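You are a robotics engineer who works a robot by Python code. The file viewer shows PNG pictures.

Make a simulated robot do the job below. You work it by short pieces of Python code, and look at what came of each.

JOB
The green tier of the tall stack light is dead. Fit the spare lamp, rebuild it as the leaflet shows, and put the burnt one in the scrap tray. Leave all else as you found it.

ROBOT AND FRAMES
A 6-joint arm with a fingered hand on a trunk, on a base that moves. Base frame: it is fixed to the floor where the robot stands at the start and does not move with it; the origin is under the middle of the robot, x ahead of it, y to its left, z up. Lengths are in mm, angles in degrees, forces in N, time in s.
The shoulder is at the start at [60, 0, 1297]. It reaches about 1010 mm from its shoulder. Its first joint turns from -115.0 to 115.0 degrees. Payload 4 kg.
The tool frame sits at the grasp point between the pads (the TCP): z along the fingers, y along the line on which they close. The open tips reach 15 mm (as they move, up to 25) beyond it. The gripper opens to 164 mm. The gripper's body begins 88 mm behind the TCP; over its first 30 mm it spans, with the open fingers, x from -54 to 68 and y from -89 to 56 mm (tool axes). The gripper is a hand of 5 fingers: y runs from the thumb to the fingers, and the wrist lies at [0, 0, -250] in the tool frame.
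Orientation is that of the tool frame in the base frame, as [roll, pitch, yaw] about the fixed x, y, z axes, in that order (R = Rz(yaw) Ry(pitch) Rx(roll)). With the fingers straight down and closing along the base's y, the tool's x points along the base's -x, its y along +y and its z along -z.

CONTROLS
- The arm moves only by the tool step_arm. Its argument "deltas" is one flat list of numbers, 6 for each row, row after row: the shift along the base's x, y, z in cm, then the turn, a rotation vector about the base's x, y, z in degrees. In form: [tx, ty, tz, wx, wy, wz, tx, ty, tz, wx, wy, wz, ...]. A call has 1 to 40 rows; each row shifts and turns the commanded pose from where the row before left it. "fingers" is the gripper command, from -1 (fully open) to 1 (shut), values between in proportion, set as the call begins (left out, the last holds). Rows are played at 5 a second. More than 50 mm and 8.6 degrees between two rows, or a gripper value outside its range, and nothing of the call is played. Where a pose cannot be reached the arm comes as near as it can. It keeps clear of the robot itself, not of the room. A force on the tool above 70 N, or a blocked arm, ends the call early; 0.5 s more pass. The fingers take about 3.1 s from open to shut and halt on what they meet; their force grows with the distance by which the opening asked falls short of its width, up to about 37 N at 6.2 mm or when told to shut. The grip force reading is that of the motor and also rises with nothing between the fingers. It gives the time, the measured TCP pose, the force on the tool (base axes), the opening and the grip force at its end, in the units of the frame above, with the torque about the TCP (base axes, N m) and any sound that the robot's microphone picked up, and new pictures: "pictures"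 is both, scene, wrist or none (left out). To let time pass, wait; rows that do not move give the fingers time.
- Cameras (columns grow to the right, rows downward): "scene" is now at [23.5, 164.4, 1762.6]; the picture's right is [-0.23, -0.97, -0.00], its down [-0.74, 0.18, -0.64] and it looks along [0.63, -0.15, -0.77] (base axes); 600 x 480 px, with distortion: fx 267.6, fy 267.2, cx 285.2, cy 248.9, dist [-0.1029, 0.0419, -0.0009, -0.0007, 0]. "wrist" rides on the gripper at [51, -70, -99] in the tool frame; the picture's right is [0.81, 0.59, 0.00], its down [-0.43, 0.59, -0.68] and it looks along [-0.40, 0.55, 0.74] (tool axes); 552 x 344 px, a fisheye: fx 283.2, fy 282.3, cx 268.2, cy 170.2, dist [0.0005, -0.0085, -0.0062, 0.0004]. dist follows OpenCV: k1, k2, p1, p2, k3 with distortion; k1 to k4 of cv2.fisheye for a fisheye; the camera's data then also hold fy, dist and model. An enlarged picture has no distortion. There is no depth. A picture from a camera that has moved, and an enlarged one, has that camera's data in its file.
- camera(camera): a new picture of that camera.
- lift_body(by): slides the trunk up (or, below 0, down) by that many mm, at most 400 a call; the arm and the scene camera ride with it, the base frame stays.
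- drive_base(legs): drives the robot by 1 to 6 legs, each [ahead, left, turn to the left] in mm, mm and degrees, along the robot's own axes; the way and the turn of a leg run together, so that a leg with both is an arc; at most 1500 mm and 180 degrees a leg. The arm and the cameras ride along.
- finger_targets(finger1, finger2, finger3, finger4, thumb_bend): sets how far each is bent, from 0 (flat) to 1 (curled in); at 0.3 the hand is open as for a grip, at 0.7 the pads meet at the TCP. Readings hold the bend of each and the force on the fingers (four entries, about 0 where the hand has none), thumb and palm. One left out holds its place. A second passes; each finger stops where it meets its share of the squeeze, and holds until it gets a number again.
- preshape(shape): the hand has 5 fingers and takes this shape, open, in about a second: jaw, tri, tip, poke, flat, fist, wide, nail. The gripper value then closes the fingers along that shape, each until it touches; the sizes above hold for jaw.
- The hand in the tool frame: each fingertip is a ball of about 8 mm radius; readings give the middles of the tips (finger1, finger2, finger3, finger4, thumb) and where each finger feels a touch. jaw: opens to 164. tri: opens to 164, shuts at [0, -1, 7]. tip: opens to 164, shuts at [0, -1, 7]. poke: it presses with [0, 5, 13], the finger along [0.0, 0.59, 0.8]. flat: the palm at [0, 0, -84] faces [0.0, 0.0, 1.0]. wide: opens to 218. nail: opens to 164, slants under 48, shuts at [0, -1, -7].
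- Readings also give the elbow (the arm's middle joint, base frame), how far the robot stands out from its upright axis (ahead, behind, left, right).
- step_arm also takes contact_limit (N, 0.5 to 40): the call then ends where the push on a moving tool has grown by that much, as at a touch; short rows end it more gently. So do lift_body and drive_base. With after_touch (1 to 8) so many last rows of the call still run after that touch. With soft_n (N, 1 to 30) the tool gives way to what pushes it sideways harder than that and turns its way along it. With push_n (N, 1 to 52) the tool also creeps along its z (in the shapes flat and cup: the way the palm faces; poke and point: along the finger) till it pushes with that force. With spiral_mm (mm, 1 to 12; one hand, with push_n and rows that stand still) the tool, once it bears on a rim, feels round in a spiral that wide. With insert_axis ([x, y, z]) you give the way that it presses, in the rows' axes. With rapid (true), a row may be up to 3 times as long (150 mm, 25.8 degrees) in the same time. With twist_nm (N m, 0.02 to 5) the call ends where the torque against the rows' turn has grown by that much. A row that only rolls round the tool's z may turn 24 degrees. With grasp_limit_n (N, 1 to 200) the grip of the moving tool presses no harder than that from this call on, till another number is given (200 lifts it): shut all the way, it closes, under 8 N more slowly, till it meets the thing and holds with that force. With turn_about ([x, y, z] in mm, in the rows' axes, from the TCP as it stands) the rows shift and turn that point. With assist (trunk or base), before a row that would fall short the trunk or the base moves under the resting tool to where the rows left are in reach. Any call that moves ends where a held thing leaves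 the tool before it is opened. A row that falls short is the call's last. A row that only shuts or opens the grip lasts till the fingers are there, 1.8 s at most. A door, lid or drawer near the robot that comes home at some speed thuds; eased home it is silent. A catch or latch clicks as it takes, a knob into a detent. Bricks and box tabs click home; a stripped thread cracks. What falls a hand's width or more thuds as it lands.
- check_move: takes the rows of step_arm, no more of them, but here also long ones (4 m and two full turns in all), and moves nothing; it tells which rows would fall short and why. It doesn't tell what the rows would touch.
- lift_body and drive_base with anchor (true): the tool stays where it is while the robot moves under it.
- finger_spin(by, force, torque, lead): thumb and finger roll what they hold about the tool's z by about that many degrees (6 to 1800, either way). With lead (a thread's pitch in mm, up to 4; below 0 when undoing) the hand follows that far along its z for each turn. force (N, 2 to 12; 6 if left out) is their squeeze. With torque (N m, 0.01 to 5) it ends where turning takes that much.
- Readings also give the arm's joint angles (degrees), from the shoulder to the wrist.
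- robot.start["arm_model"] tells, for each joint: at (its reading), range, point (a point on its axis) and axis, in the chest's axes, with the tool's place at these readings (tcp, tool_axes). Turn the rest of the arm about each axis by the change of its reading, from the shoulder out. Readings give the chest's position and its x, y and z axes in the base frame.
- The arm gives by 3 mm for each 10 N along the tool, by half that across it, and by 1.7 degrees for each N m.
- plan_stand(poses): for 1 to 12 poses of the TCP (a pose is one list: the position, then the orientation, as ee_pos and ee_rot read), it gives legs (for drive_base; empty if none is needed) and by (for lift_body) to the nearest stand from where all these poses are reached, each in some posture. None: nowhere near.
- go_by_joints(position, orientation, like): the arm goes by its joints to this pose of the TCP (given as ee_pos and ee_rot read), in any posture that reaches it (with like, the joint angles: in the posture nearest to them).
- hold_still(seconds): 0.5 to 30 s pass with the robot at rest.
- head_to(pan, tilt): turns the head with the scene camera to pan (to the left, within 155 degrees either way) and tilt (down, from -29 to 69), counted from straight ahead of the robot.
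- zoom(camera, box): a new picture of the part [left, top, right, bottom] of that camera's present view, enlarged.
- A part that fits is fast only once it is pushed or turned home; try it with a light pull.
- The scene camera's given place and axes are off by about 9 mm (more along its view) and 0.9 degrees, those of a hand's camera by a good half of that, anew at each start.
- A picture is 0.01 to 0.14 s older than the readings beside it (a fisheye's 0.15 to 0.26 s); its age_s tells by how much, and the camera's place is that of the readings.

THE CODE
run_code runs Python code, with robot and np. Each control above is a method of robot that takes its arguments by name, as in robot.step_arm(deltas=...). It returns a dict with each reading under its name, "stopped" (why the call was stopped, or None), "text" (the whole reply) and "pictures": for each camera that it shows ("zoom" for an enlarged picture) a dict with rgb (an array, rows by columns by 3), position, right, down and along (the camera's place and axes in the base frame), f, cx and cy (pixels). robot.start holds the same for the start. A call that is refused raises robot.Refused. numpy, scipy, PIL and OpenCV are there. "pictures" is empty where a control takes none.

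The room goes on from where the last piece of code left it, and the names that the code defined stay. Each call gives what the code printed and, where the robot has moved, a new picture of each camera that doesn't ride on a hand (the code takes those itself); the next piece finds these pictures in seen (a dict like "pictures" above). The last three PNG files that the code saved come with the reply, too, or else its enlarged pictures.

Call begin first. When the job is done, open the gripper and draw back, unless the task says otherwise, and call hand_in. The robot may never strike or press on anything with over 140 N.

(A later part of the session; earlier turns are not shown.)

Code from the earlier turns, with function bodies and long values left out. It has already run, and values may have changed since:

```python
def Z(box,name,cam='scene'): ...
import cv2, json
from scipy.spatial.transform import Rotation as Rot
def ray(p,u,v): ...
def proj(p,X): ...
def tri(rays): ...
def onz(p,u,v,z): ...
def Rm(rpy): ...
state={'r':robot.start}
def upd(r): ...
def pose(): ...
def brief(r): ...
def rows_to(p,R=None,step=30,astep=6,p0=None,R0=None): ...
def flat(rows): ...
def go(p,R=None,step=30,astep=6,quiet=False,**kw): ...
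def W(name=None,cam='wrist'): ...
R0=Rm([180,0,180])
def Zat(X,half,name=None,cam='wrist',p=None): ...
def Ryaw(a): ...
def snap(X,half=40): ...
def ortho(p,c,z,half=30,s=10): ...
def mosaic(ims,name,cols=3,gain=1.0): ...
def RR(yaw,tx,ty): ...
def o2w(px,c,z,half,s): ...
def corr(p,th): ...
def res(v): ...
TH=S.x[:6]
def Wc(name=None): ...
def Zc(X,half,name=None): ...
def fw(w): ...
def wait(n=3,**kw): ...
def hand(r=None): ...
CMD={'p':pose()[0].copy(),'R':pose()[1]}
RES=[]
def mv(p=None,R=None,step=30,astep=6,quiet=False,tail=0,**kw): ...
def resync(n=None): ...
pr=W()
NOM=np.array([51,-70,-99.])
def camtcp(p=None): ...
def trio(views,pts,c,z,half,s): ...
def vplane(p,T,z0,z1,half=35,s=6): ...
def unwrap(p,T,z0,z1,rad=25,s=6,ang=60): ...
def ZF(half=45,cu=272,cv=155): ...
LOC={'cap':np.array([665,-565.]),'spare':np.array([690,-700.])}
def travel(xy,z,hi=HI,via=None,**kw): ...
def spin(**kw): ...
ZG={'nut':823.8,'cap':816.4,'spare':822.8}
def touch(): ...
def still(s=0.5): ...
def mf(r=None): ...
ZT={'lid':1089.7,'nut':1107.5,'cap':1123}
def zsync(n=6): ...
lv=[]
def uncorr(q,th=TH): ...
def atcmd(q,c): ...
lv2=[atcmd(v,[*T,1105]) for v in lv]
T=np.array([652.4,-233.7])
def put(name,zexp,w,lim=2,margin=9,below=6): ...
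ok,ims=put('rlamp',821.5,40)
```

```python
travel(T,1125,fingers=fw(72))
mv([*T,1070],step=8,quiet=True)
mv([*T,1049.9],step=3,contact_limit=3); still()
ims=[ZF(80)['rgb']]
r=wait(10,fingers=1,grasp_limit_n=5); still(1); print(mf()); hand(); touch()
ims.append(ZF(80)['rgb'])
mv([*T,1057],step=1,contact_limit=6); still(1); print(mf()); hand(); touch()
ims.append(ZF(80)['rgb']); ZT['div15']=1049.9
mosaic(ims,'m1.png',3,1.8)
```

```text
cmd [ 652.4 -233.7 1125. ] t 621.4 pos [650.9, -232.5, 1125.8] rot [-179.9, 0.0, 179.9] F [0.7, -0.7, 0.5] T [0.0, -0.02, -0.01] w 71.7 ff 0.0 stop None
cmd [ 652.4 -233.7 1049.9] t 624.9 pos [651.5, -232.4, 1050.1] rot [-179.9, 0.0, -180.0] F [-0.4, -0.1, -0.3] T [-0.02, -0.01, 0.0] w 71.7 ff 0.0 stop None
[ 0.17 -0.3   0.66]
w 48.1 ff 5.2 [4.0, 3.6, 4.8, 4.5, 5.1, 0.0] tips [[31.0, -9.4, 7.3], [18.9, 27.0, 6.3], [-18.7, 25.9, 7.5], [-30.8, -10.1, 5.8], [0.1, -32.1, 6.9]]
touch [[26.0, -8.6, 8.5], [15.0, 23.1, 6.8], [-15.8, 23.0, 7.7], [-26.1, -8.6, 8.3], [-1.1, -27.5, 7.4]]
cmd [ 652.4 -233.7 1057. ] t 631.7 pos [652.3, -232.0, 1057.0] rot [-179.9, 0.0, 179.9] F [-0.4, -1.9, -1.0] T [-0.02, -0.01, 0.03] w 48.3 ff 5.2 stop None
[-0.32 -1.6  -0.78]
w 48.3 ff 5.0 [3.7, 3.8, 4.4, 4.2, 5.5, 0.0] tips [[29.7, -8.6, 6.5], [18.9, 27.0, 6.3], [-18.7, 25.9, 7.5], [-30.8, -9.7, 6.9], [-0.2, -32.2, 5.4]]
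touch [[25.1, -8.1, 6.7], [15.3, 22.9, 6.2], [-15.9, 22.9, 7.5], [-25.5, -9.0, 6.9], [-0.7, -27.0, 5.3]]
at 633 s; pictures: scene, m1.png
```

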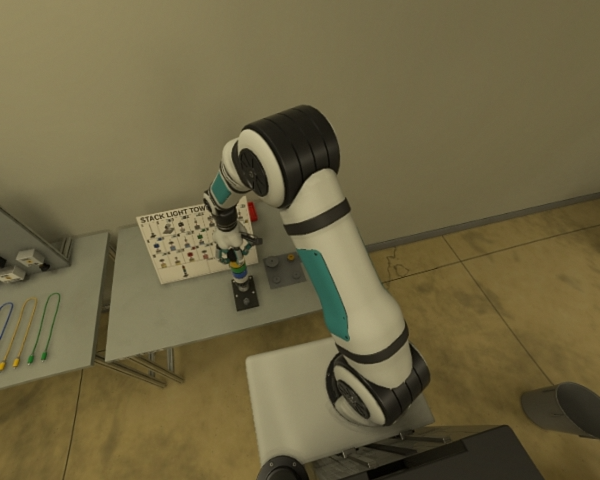

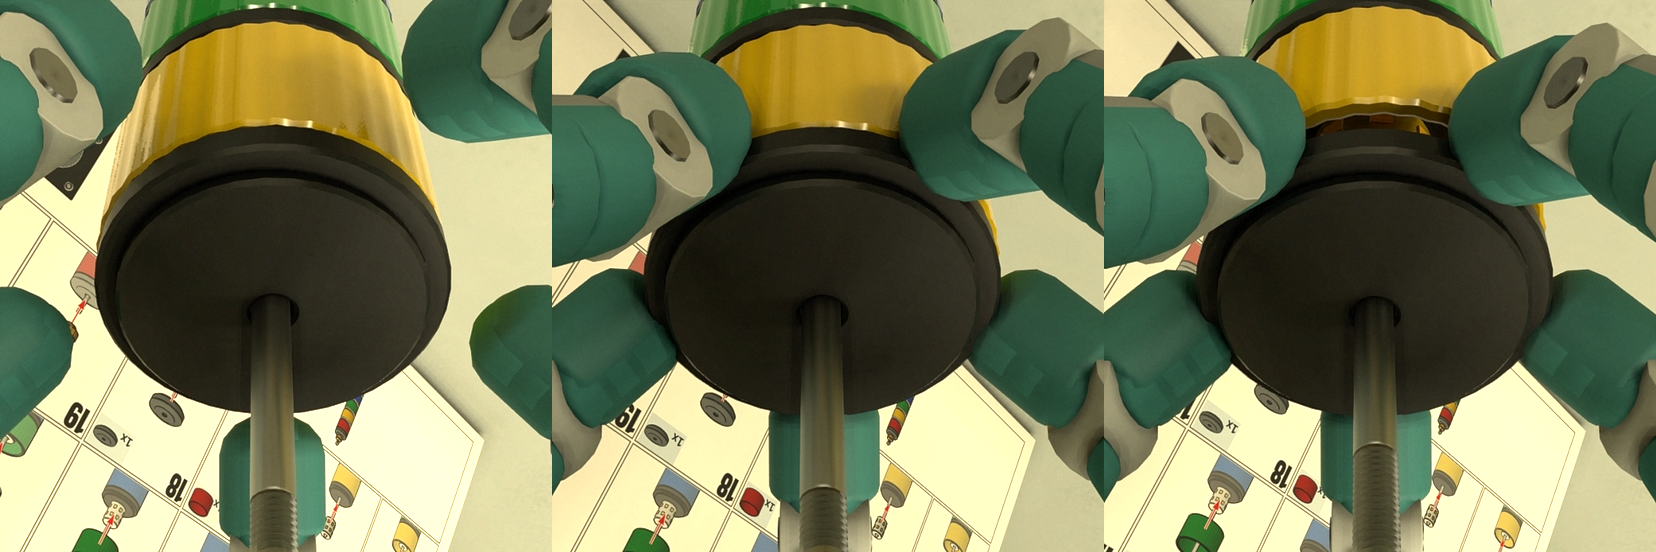

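```python
T=np.array([652.4,-234.1])
for z in [1080,1105,1140]:
    r=mv([*T,z],step=3,contact_limit=6,quiet=True); still(1); print(z,mf())
    if r['stopped']: break
hand()
travel(LOC['red'],880); still()
ims=[ZF(80,272,130)['rgb']]
mv([*LOC['red'],850],step=4,quiet=True)
r=mv([*LOC['red'],835],step=0.5,contact_limit=2); still(1); print(mf())
ims.append(ZF(80)['rgb'])
mosaic(ims,'m1.png',2,1.8)
```

```text
1080 [-2.07 -1.06 -0.5 ]
1105 [-0.3  -0.42 -0.39]
1140 [ 0.07  0.12 -0.18]
w 49.3 ff 5.1 [3.2, 4.7, 5.3, 3.3, 5.4, 0.0] tips [[30.2, -8.9, 6.6], [19.3, 27.3, 5.9], [-19.1, 26.1, 5.3], [-31.2, -9.9, 5.9], [-0.2, -31.4, 5.9]]
cmd [ 578. -565.  880.] t 649.9 pos [578.7, -564.4, 881.0] rot [-179.9, 0.0, -180.0] F [-0.6, 0.0, 0.2] T [0.01, 0.01, 0.01] w 49.5 ff 5.0 stop None
!! stopped in row 14: the force on the tool changed by as much as was asked; the commanded pose now lies on the row's line, as far along as the tool got []
cmd [ 578.  -565.   843.6] t 655.9 pos [577.6, -564.2, 843.6] rot [180.0, 0.0, -180.0] F [0.0, -0.3, 1.3] T [0.04, 0.02, -0.01] w 49.5 ff 4.9 stop stopped in row 14: the force on the tool changed by as much as was asked; the commanded pose now lies on the row's line, as far along as the tool got
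[0.11 0.25 0.7 ]
at 657 s; pictures: scene, m1.png
```

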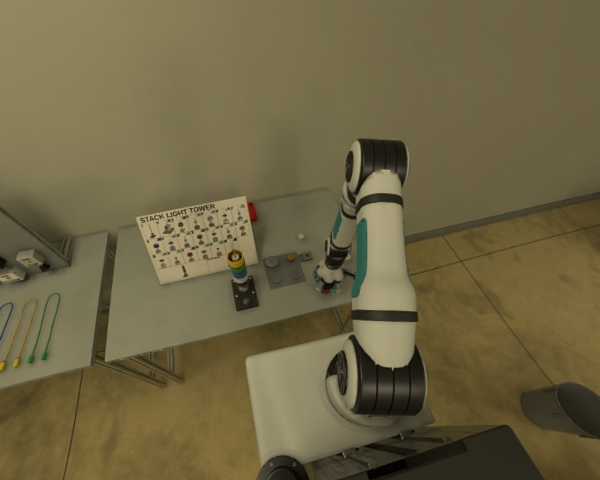

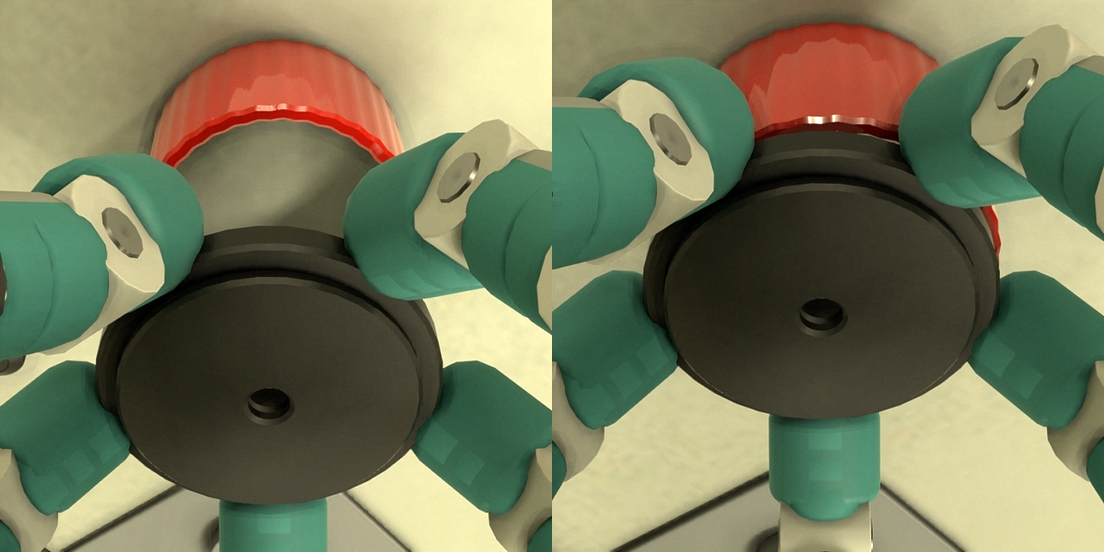

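```python
mv([*LOC['red'],847],step=2,quiet=True)
LOC['div15']=LOC['red']+[-1.1,0.8]
mv([*LOC['div15'],847],quiet=True); still()
ims=[ZF(80)['rgb']]
r=mv([*LOC['div15'],835],step=0.5,contact_limit=2); still(1); print(mf())
ims.append(ZF(80)['rgb'])
mosaic(ims,'m1.png',2,1.8)
```

```text
!! stopped in row 18: the force on the tool changed by as much as was asked; the commanded pose now lies on the row's line, as far along as the tool got []
cmd [ 576.9 -564.2  840.8] t 662.8 pos [575.7, -562.9, 840.8] rot [-179.9, 0.0, -180.0] F [0.0, 0.6, 0.4] T [0.02, -0.01, -0.05] w 49.4 ff 4.9 stop stopped in row 18: the force on the tool changed by as much as was asked; the commanded pose now lies on the row's line, as far along as the tool got
[0.32 0.08 0.53]
at 664 s; pictures: scene, m1.png
```

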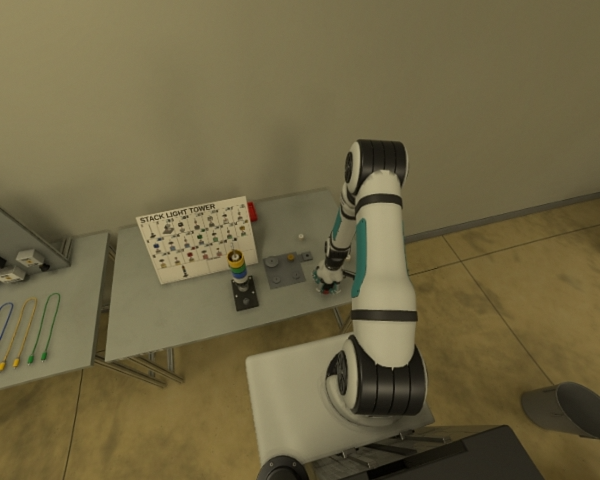

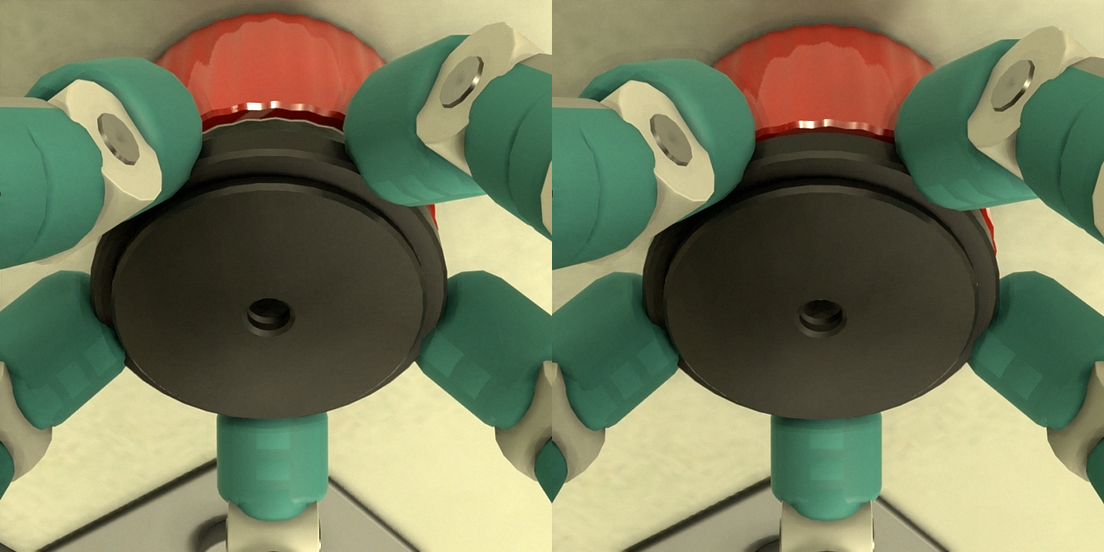

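```python
ZG['div15']=840.8
def leave(w):
    xy=CMD['p'][:2].copy()
    wait(6,fingers=fw(w)); still(); im2=ZF(80)['rgb']
    RES.clear()
    mv([*xy,CMD['p'][2]+40],step=8,quiet=True,tail=2)
    im3=ZF(80,272,120)['rgb']
    z0=CMD['p'][2]
    for z in np.linspace(z0,1170,5)[1:]: mv([*xy,z],quiet=True,tail=1)
    zsync(5); return [im2,im3]
ims=leave(72)
travel(T,1125,fingers=fw(74))
mv([*T,1060],step=8,quiet=True)
r=mv([*T,1039],step=1.5,contact_limit=2); still()
ims.append(ZF(80)['rgb'])
mosaic(ims,'m1.png',3,1.8)
p=Wc('m2.png')
```

```text
zsync [ 0.24  0.22  0.72 -0.08  0.   -0.04]
cmd [ 652.4 -234.1 1125. ] t 676.8 pos [651.1, -232.3, 1123.8] rot [-179.9, 0.0, 179.9] F [0.6, 0.6, -0.4] T [-0.03, 0.04, 0.0] w 73.9 ff 0.0 stop None
cmd [ 652.4 -234.1 1039. ] t 682.9 pos [651.8, -233.8, 1038.3] rot [-179.9, 0.0, 179.9] F [-0.4, -0.6, -0.2] T [0.01, 0.01, -0.03] w 73.9 ff 0.1 stop None
at 683 s; pictures: scene, m1.png, m2.png
```

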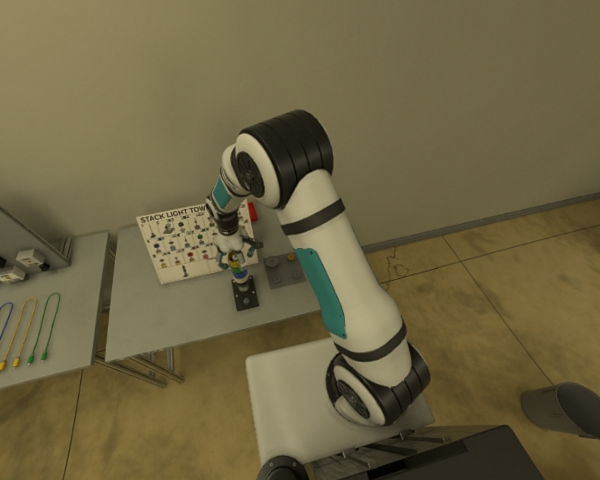

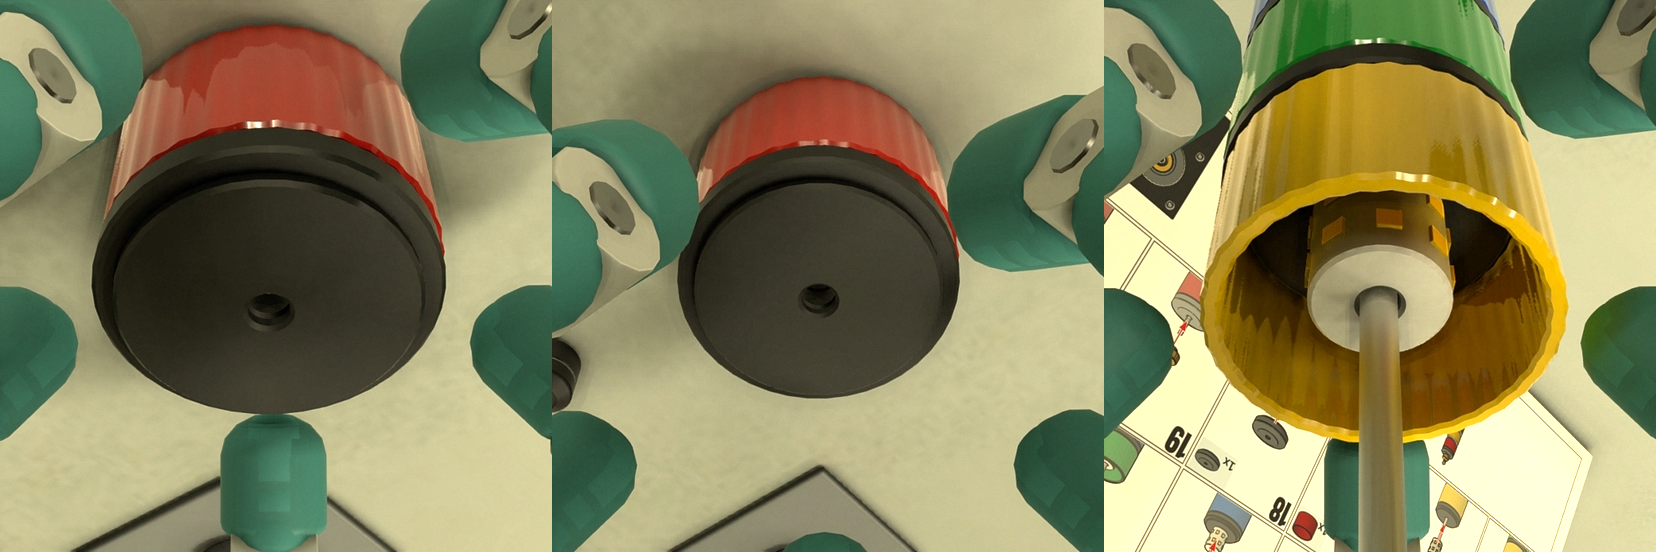

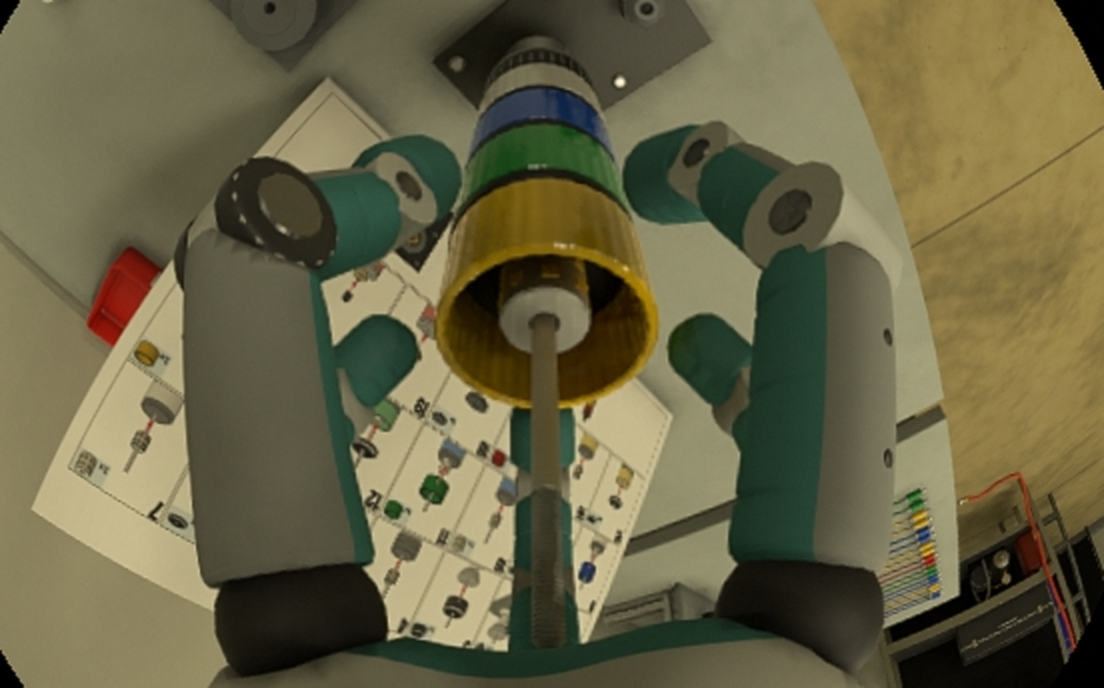

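```python
r=wait(10,fingers=1,grasp_limit_n=7); still(1); print(mf()); hand(); touch()
mv([*T,1047],step=1,contact_limit=6); still(); ZT['yellow']=1039
ims=[ZF(80)['rgb']]
mv([*T,1160],step=6,contact_limit=5,quiet=True)
LOC['yellow']=np.array([556,-425.])
ok,im=put('yellow',829,72)
mosaic(ims+im,'m1.png',2,1.6)
```

```text
[-0.22 -0.13  0.01]
w 50.4 ff 6.7 [6.9, 6.5, 7.3, 6.1, 7.1, 0.0] tips [[31.7, -10.5, 6.6], [19.6, 27.1, 5.2], [-19.9, 27.0, 6.5], [-31.2, -9.6, 5.7], [0.1, -33.3, 7.1]]
touch [[26.8, -9.1, 7.1], [16.6, 22.6, 5.8], [-16.3, 21.9, 7.0], [-24.7, -9.2, 5.4], [0.3, -27.1, 7.0]]
cmd [ 652.4 -234.1 1047. ] t 689.6 pos [651.8, -234.4, 1046.4] rot [-179.9, 0.0, 179.9] F [0.4, 0.6, -0.1] T [0.0, -0.01, -0.02] w 50.3 ff 6.6 stop None
cmd [ 556. -425.  850.] t 700.4 pos [557.3, -425.1, 847.6] rot [-179.9, -0.1, 179.9] F [-0.2, -0.5, 0.3] T [0.03, 0.03, 0.03] w 51.8 ff 6.9 stop None
!! stopped in row 15: the force on the tool changed by as much as was asked; the commanded pose now lies on the row's line, as far along as the tool got []
cmd [ 556.  -425.   828.6] t 704.7 pos [556.4, -424.9, 828.6] rot [-179.9, 0.0, 179.9] F [-0.8, 0.0, -0.3] T [0.01, -0.03, 0.02] w 51.8 ff 6.9 stop stopped in row 15: the force on the tool changed by as much as was asked; the commanded pose now lies on the row's line, as far along as the tool got
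F [0.   0.   0.01]
zsync [ 0.04  0.18 -1.82 -0.1   0.   -0.04]
at 715 s; pictures: scene, m1.png
```

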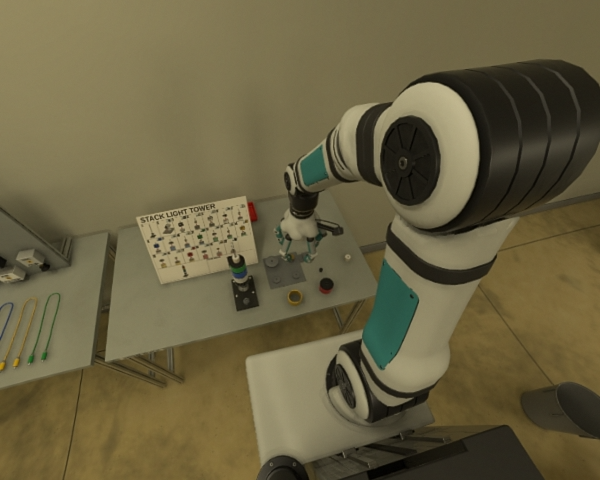

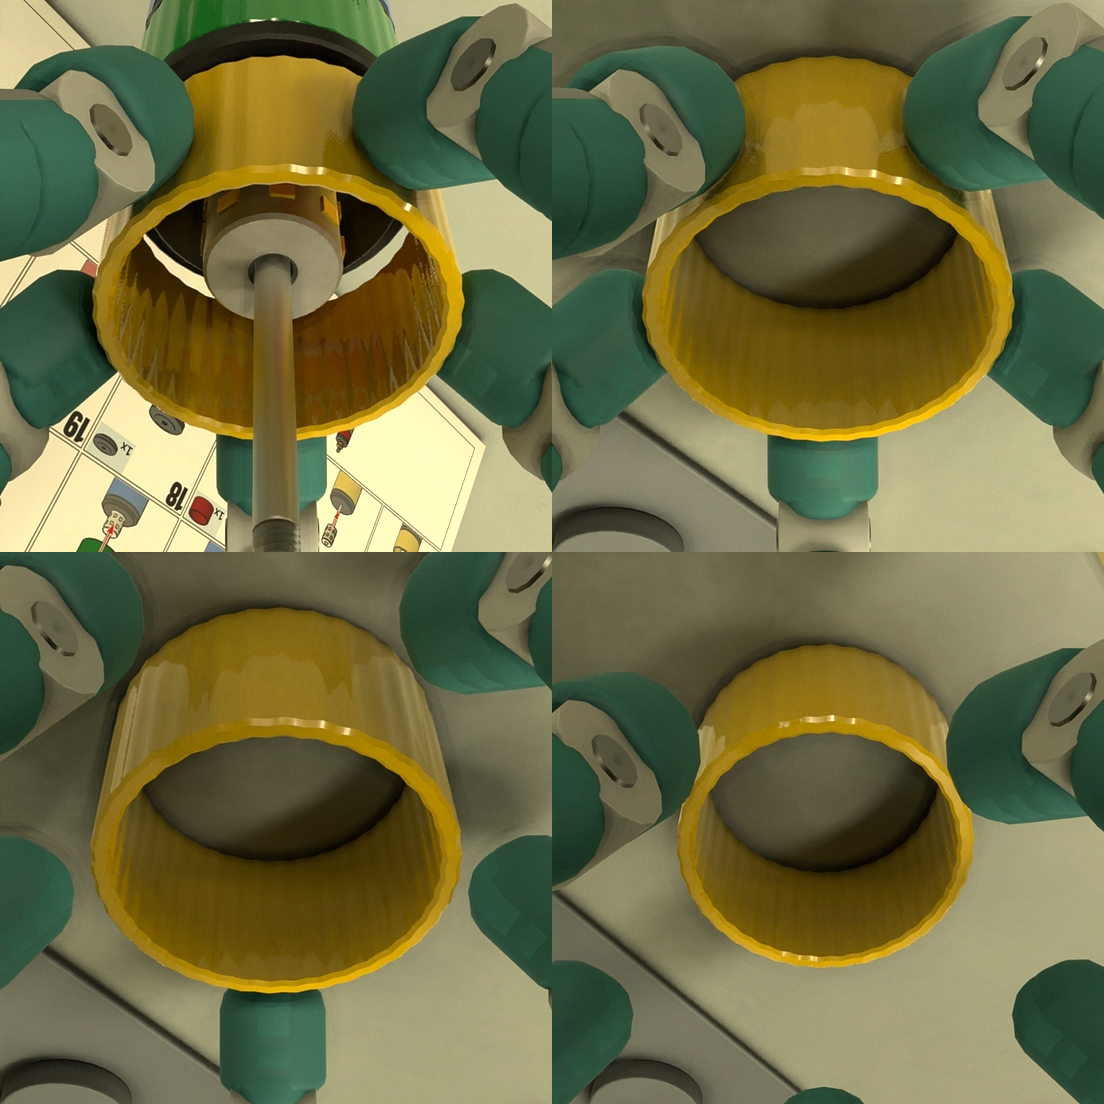

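```python
travel(T,1125,fingers=fw(40))
mv([*T,1060],step=8,quiet=True)
mv([*T,1040],step=3,contact_limit=2,quiet=True)
r=mv([*T,1029],step=0.6,contact_limit=1.5); still(1); print(mf()); hand()
ims=[ZF(55)['rgb']]
mosaic(ims,'m1.png',1,1.8)
```

```text
cmd [ 652.4 -234.1 1125. ] t 718.5 pos [651.8, -233.5, 1125.3] rot [-179.9, 0.0, 179.9] F [0.2, 0.0, 0.1] T [-0.02, 0.0, 0.0] w 39.7 ff 0.0 stop None
cmd [ 652.4 -234.1 1029. ] t 726.5 pos [653.2, -234.3, 1028.2] rot [-179.9, 0.0, 179.9] F [-0.9, -0.2, 0.9] T [-0.01, 0.01, -0.01] w 39.7 ff 0.1 stop None
[-0.04 -0.2   0.28]
w 39.7 ff 0.1 [0.0, 0.1, 0.0, 0.1, 0.0, 0.4] tips [[25.8, -9.5, 6.7], [16.6, 22.9, 6.3], [-15.9, 21.3, 6.7], [-26.5, -7.8, 6.7], [0.0, -27.6, 6.8]]
at 728 s; pictures: scene, m1.png
```

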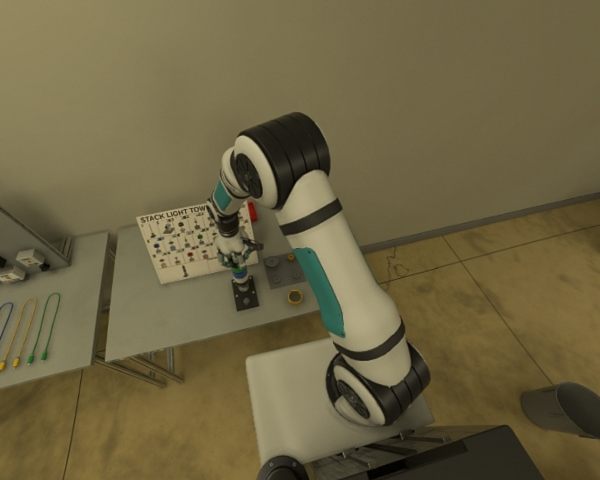

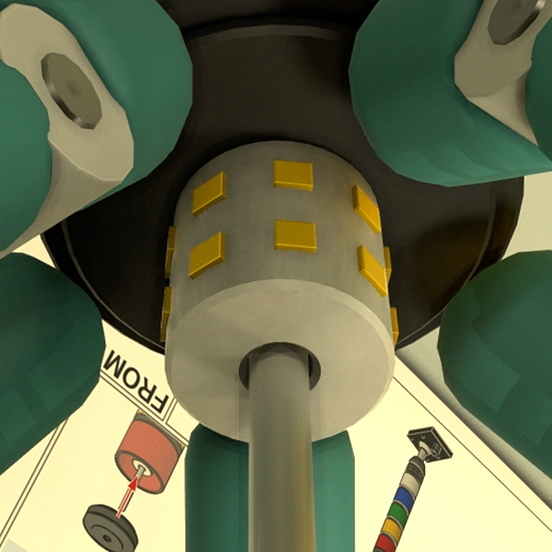

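```python
mv([*T,1034],step=2,quiet=True); ZT['ylamp']=1034
r=wait(8,fingers=1,grasp_limit_n=7); still(1); print(mf()); hand(); touch()
ims=[ZF(55)['rgb']]
for z in [1060,1090,1120,1150]:
    r=mv([*T,z],step=4,contact_limit=6,quiet=True); still(1); print(z,mf())
    if r['stopped']: break
LOC['ylamp']=np.array([845,-440.])
if not r['stopped']:
    ok,im=put('ylamp',820.5,40); ims+=im
mosaic(ims,'m1.png',2,1.6)
```

```text
[-0.23 -1.76 -0.03]
w 16.5 ff 6.8 [6.4, 6.0, 5.5, 6.7, 7.6, 0.0] tips [[14.9, -5.1, 7.6], [10.2, 14.0, 6.1], [-11.3, 13.8, 6.2], [-15.0, -5.1, 7.7], [0.1, -15.6, 6.1]]
touch [[10.2, -3.0, 7.3], [7.7, 9.0, 5.7], [-7.7, 9.0, 5.8], [-9.9, -2.8, 7.3], [0.4, -9.9, 6.1]]
1060 [-0.67 -1.27 -0.37]
1090 [-0.26 -0.46 -0.22]
1120 [ 0.15 -0.07 -0.11]
1150 [-0.04 -0.08 -0.25]
cmd [ 845.  -440.   841.5] t 749.8 pos [844.8, -441.4, 842.8] rot [-179.9, 0.0, -180.0] F [0.3, 0.3, 0.2] T [0.03, 0.0, -0.04] w 16.8 ff 7.1 stop None
!! stopped in row 17: the force on the tool changed by as much as was asked; the commanded pose now lies on the row's line, as far along as the tool got []
cmd [ 845.  -440.   821.4] t 754.6 pos [845.9, -441.2, 821.4] rot [-179.9, 0.0, -180.0] F [0.4, 0.3, 0.2] T [-0.03, -0.01, 0.0] w 16.7 ff 7.4 stop stopped in row 17: the force on the tool changed by as much as was asked; the commanded pose now lies on the row's line, as far along as the tool got
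F [-0.06  0.    0.8 ]
zsync [ 0.42  0.38 -0.84 -0.1   0.   -0.02]
at 764 s; pictures: scene, m1.png
```

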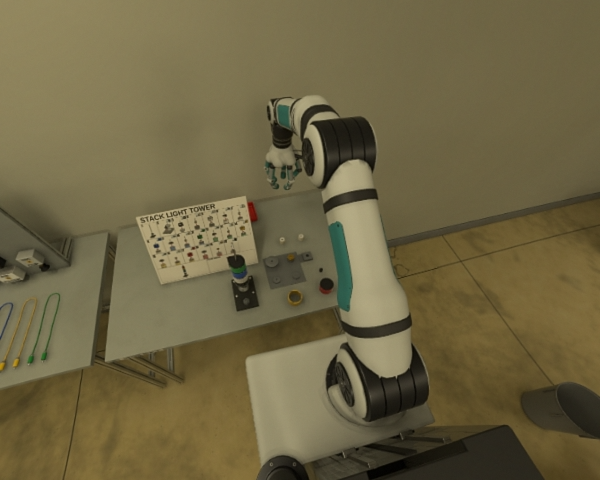

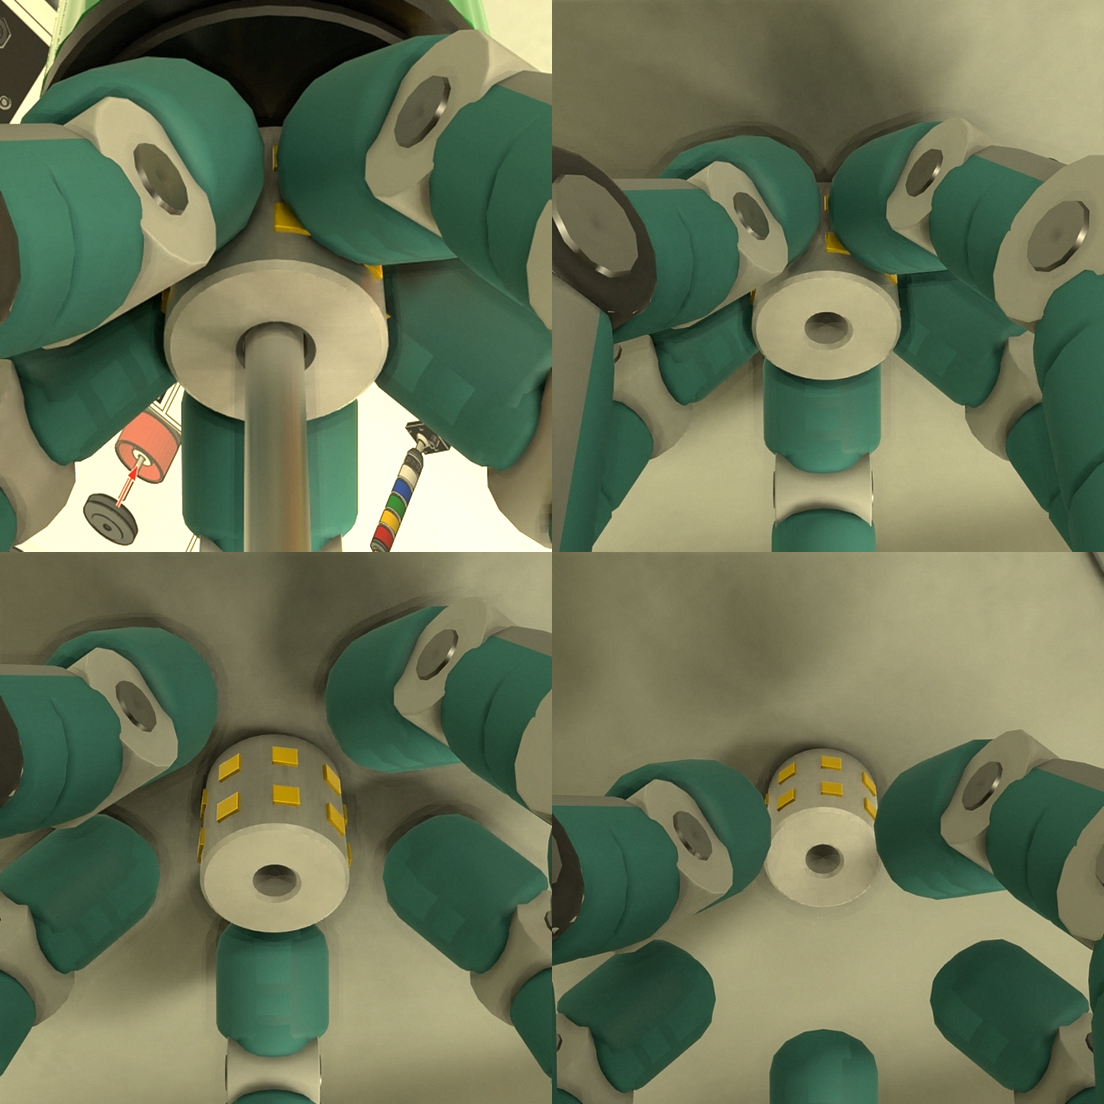

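```python
def Rt(th,yaw=0): return Rot.from_rotvec([0,0,yaw],degrees=True)*Rot.from_rotvec([th,0,0],degrees=True)*R0
mv([740,-400,1200],R0,quiet=True,fingers=fw(60))
print(robot.check_move(deltas=flat(rows_to([700,-380,1300],Rt(65),p0=CMD['p'],R0=CMD['R'])))['text'])
r=mv([700,-380,1300],Rt(65)); still(); print(r['joint angles'])
sp=W(cam='scene')
zz=Zat(CMD['p']+Rt(65).apply([0,0,-50]),45,'m1.png',cam='scene',p=sp)
```

```text
would fall short: row 10, 11 (row 10: joint 5 at its end (1 is at the shoulder); short by 4.0 mm and 3.0 degrees; the last pose is in reach with the trunk moved by 100.0 mm; with assist the robot looks for a place from which the rows are in reach)
fingertips at the last pose, as now bent (base frame): [[665.0, -379.0, 1286.0], [679.0, -360.0, 1325.0], [723.0, -360.0, 1325.0], [737.0, -379.0, 1286.0], [701.0, -391.0, 1263.0]]
!! None ['out of reach, approached as far as the arm can: row 10 (row 10: joint 5 at its end (1 is at the shoulder); short by 4.0 mm and 3.0 degrees)']
cmd [ 705.55 -382.78 1286.12] t 768.2 pos [706.0, -382.3, 1286.2] rot [123.5, 0.1, 179.6] F [0.5, -0.5, -0.2] T [0.03, 0.01, -0.01] w 60.2 ff 0.0 stop None
[14.9, 29.6, 0.0, 96.7, 55.0, 80.8, -127.9]
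at 769 s; pictures: scene, m1.png
```

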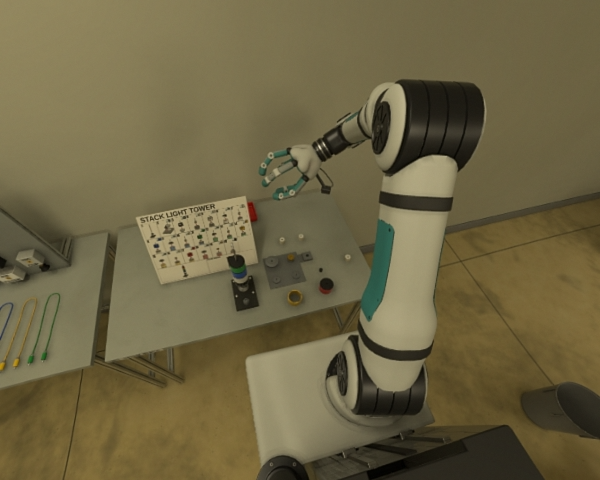

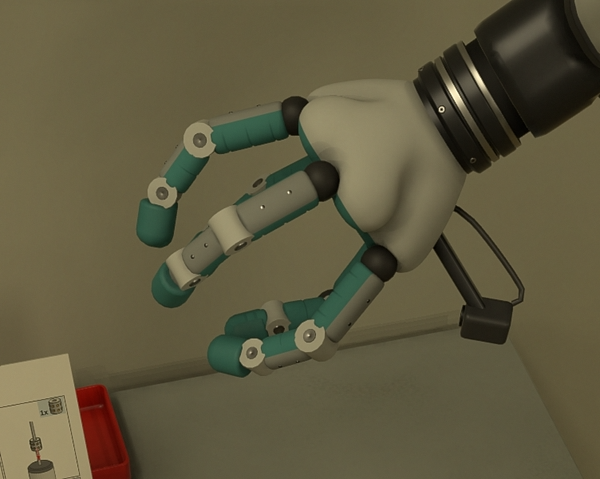

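```python
CMD['p'],CMD['R']=pose()[0].copy(),pose()[1]; RES.clear()
TH42=42; RT=Rt(TH42)
r=mv([680,-340,1200],RT,tail=2); print(r['joint angles']); RES.clear()
def bR(R): return 0.3+(90-R)/205
def ft(R14=None,R23=None,Rth=None,quiet=False):
    kw={}
    if R14 is not None: kw.update(finger1=bR(R14),finger4=bR(R14))
    if R23 is not None: kw.update(finger2=bR(R23),finger3=bR(R23))
    if Rth is not None: kw.update(thumb_bend=bR(Rth))
    r=upd(robot.finger_targets(**kw))
    if not quiet: print(r['bend'],r['finger forces'],r['fingertips'],r.get('touch'),r['stopped'])
    return r
ft(50,70,72); still(); hand()
for q in [[0,-20,0],[0,0,0],[20,0,0],[0,0,0],[-20,0,0],[0,0,0],[0,20,0],[0,0,0],[0,0,-20],[0,0,0]]:
    mv(np.array([660,-300,1190])+q,tail=2,quiet=True)
resync()
r=mv([652,-260,1170],RT,tail=2); print(r['joint angles']); still()
p=Wc('m1.png')
```

```text
cmd [ 680. -340. 1200.] t 770.2 pos [680.6, -338.7, 1201.1] rot [138.0, -0.1, 179.8] F [0.5, -0.3, 0.1] T [-0.04, -0.01, -0.03] w 60.2 ff 0.0 stop None
[6.5, 27.8, 0.0, 106.2, 48.7, 62.4, -126.3]
[0.51, 0.48, 0.48, 0.5, 0.47] [0.1, 0.0, 0.0, 0.0, 0.0, 0.0] [[44.2, -15.3, 6.6], [31.3, 42.5, 9.7], [-31.4, 43.0, 9.9], [-45.6, -14.7, 7.6], [-0.3, -64.4, 9.1]] None None
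w 61.2 ff 0.0 [0.1, 0.0, 0.0, 0.0, 0.0, 0.1] tips [[47.9, -16.2, 7.2], [33.6, 46.8, 9.9], [-34.1, 47.8, 9.5], [-48.0, -15.4, 6.5], [0.3, -74.7, 7.0]]
resync [-0.36  1.44  1.21  0.    0.1  -0.19] 10
cmd [ 652. -260. 1170.] t 781.6 pos [652.6, -261.1, 1170.8] rot [138.0, -0.1, 179.8] F [-0.4, 0.3, -0.1] T [0.02, -0.01, 0.0] w 62.3 ff 0.0 stop None
[-2.4, 27.4, 0.0, 112.7, 55.9, 53.9, -127.6]
at 782 s; pictures: scene, m1.png
```

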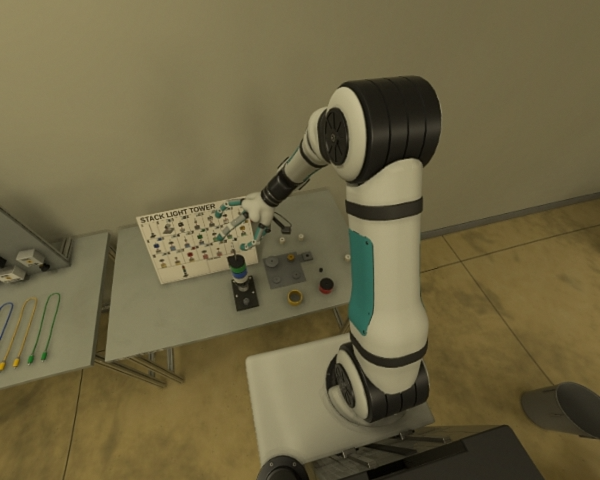

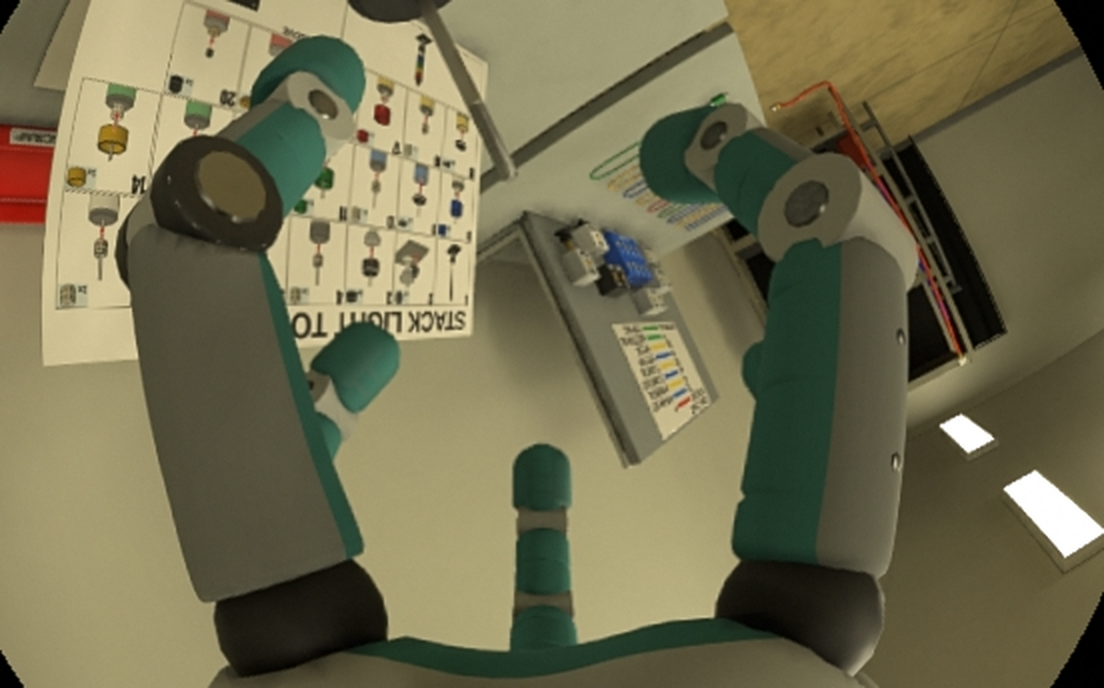

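```python
hand()
PL=np.array([0,-10.8,6.5])
def tp(xy,z,Pt=None,R=None): return np.array([xy[0],xy[1],z])-(R or RT).apply(PL if Pt is None else Pt)
def up(p,X,half=60,s=5,gain=1.6):
    # upright view on the vertical plane through X, facing the camera
    return np.clip(vplane(p,X[:2],X[2]-half,X[2]+half,half,s)*gain,0,255).astype(np.uint8)
mv(tp(T,1140),quiet=True); mv(tp(T,1100),step=5,contact_limit=2,quiet=True); still()
ims=[up(Zc([*T,1100],90),[*T,1100],40,7)]
r=mv(tp(T,1040),step=4,contact_limit=2); still(); print(state['r']['joint angles'])
ims.append(up(Zc([*T,1030],90),[*T,1030],40,7))
mosaic(ims,'m1.png',2)
sp=W(cam='scene'); zz=Zat([*T,1080],50,'m2.png',cam='scene',p=sp)
```

```text
w 62.3 ff 0.0 [0.0, 0.0, 0.0, 0.0, 0.0, 0.0] tips [[47.9, -16.2, 7.2], [41.6, 58.0, 6.2], [-42.1, 58.0, 6.4], [-48.0, -15.4, 6.5], [-0.3, -76.2, 7.1]]
cmd [ 652.4  -230.42 1052.06] t 788.8 pos [652.2, -231.0, 1050.1] rot [138.1, -0.1, -179.7] F [0.5, 0.1, 0.2] T [0.02, -0.03, -0.04] w 62.3 ff 0.1 stop None
[-5.7, 42.8, 0.0, 109.6, 66.7, 46.5, -140.7]
at 789 s; pictures: scene, m1.png, m2.png
```

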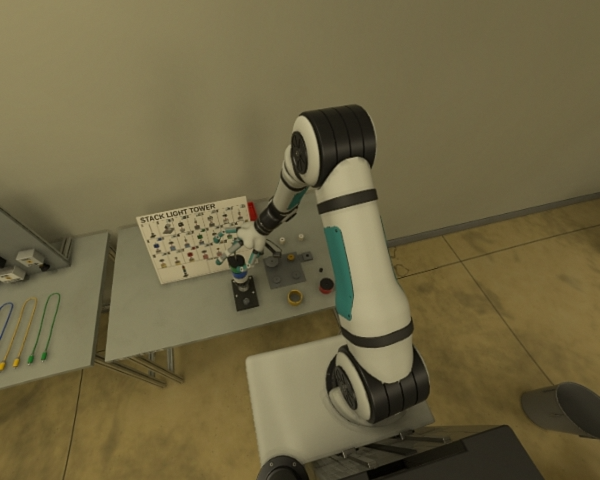

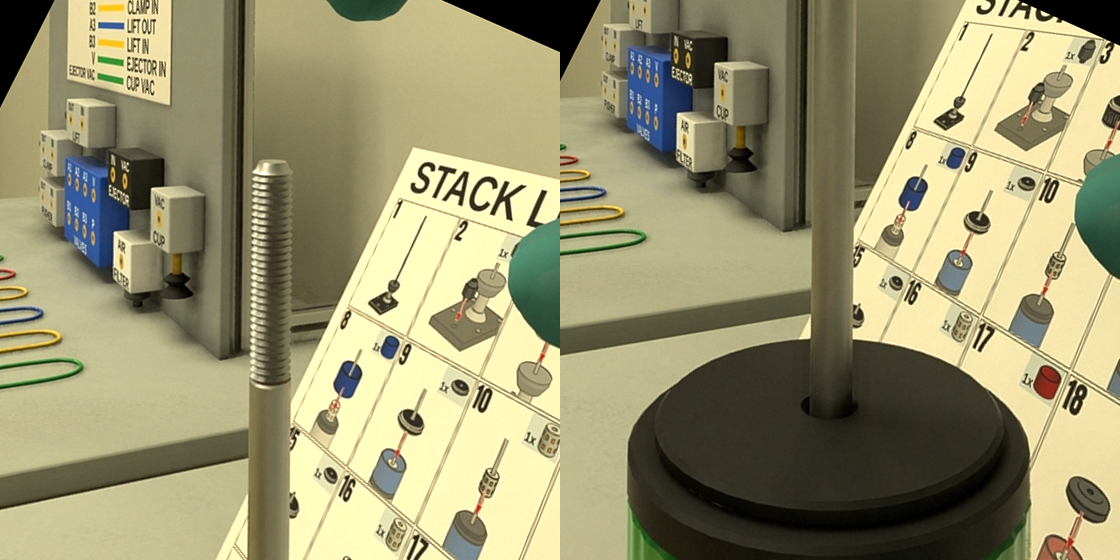

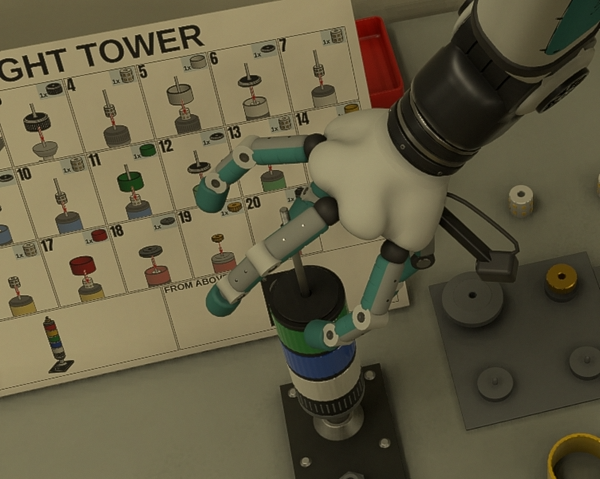

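```python
TT=T+[-1.0,0.5]
r=mv(tp(TT,1010),step=3,contact_limit=2,quiet=True)
r=mv(tp(TT,997),step=1.5,contact_limit=1.5); still(1); print(mf()); hand(); print(state['r']['joint angles'])
zA=Zc([*T,995],95)
def ticks(im,zc,half,s):
    im=im.copy()
    for z in range(int(np.ceil((zc-half)/5)*5),int(zc+half),5):
        y=int((zc+half-z)*s); cv2.line(im,(0,y),(14,y),(255,255,255),1); cv2.putText(im,str(z),(16,y+4),0,0.38,(255,255,255),1)
    cv2.line(im,(int(half*s),0),(int(half*s),12),(255,0,255),1); cv2.line(im,(int(half*s),im.shape[0]-12),(int(half*s),im.shape[0]),(255,0,255),1)
    return im
mosaic([ticks(up(zA,[*TT,995],45,8),995,45,8),unwrap(zA,TT,950,1040,rad=28,s=8,ang=60)],'m1.png',2)
sp=W(cam='scene'); zz=Zat([*T,1060],45,'m2.png',cam='scene',p=sp)
```

```text
cmd [ 651.4  -229.92 1009.06] t 793.9 pos [650.9, -230.7, 1010.4] rot [138.1, -0.1, -179.7] F [0.5, -0.1, -0.6] T [-0.01, 0.01, -0.04] w 62.3 ff 0.1 stop None
[-0.17 -0.14  0.01]
w 62.3 ff 0.0 [0.1, 0.0, 0.1, 0.0, 0.0, 0.1] tips [[47.9, -16.2, 7.2], [41.6, 58.0, 6.2], [-42.1, 58.0, 6.4], [-48.0, -15.4, 6.5], [-0.3, -76.2, 7.1]]
[-5.7, 48.6, 0.0, 107.6, 70.2, 45.1, -145.6]
at 795 s; pictures: scene, m1.png, m2.png
```

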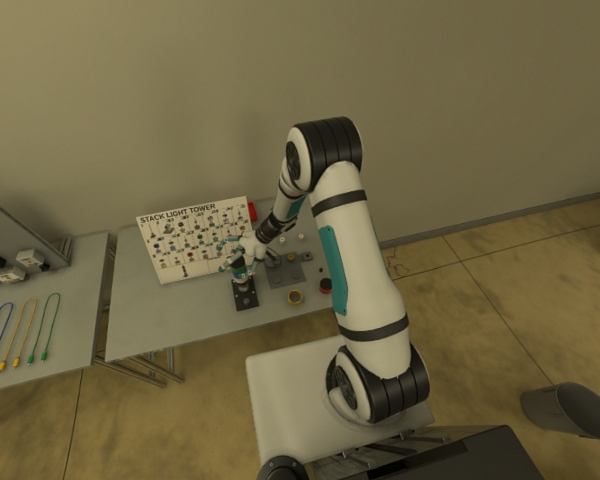

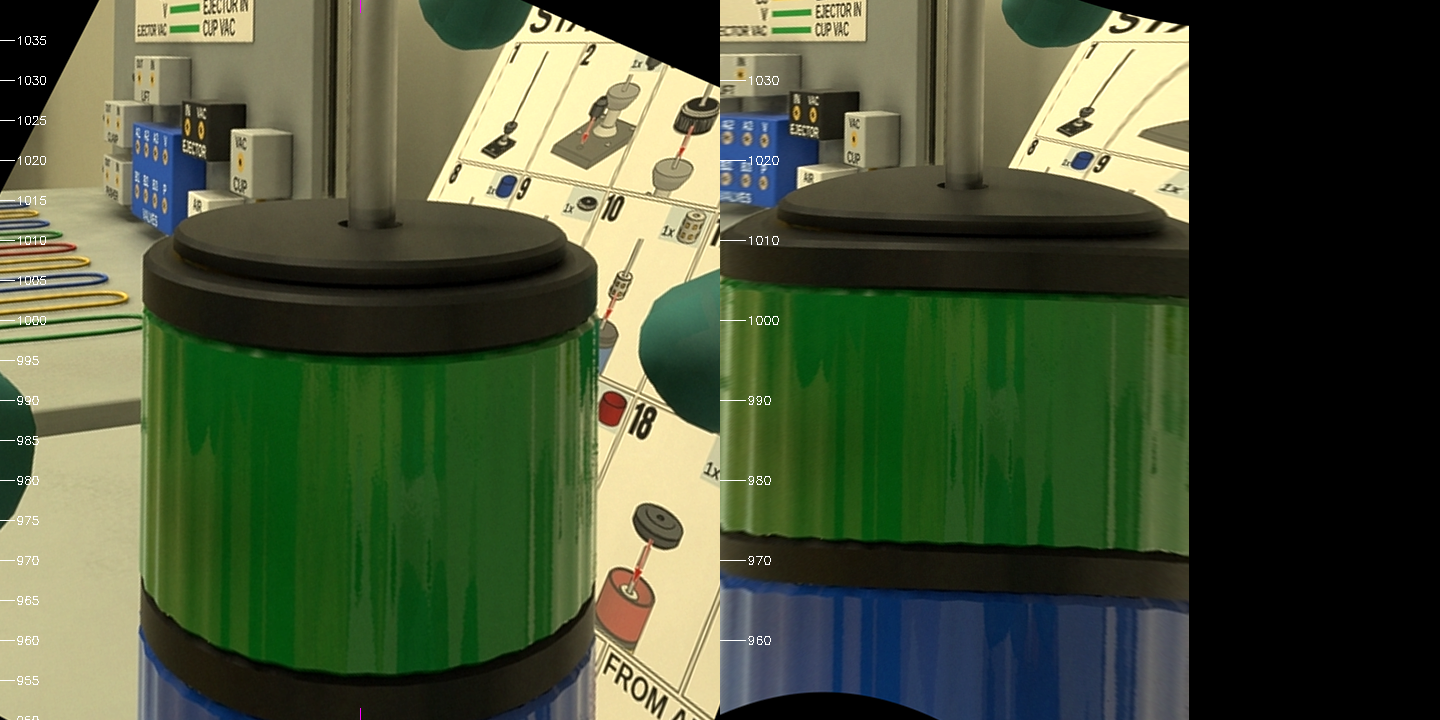

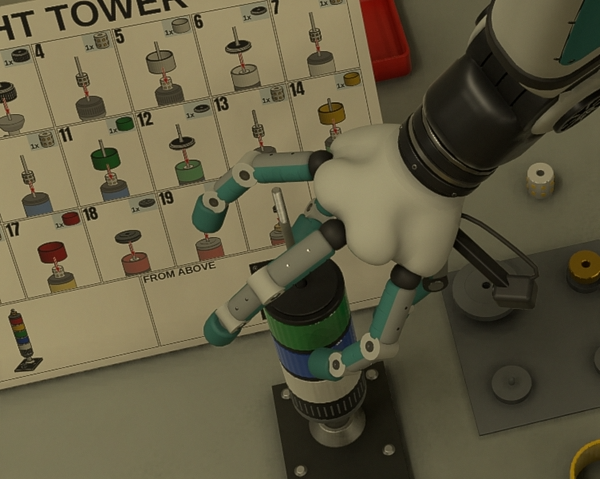

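```python
AN=np.array([[0.8090,0.5878,0],[-0.4322,0.5949,-0.6777],[-0.3984,0.5483,0.7353]])
U,_,Vt=np.linalg.svd(AN); AN=U@Vt
def oncmd(p):
    q=dict(p); q['position']=CMD['p']+CMD['R'].apply(NOM); q['right'],q['down'],q['along']=CMD['R'].apply(AN); return corr(q,TH)
FISH={k:v for k,v in pr.items() if k!='rgb'}
def Zk(X,half):
    u,v=proj(oncmd(FISH),X)[0]; u,v=round(u),round(v)
    box=[max(0,u-half),max(0,v-half),min(552,u+half),min(344,v+half)]
    return oncmd(robot.zoom(camera='wrist',box=[float(b) for b in box])['pictures']['zoom'])
def side(xy,z,half=45,s=8,zh=None):
    zk=Zk([*xy,z],zh or int(half*2.15)); return ticks(up(zk,[*xy,z],half,s),z,half,s)
i1=side(TT,995)
mosaic([i1],'m1.png',1)
```

```text
at 795 s; pictures: m1.png
```

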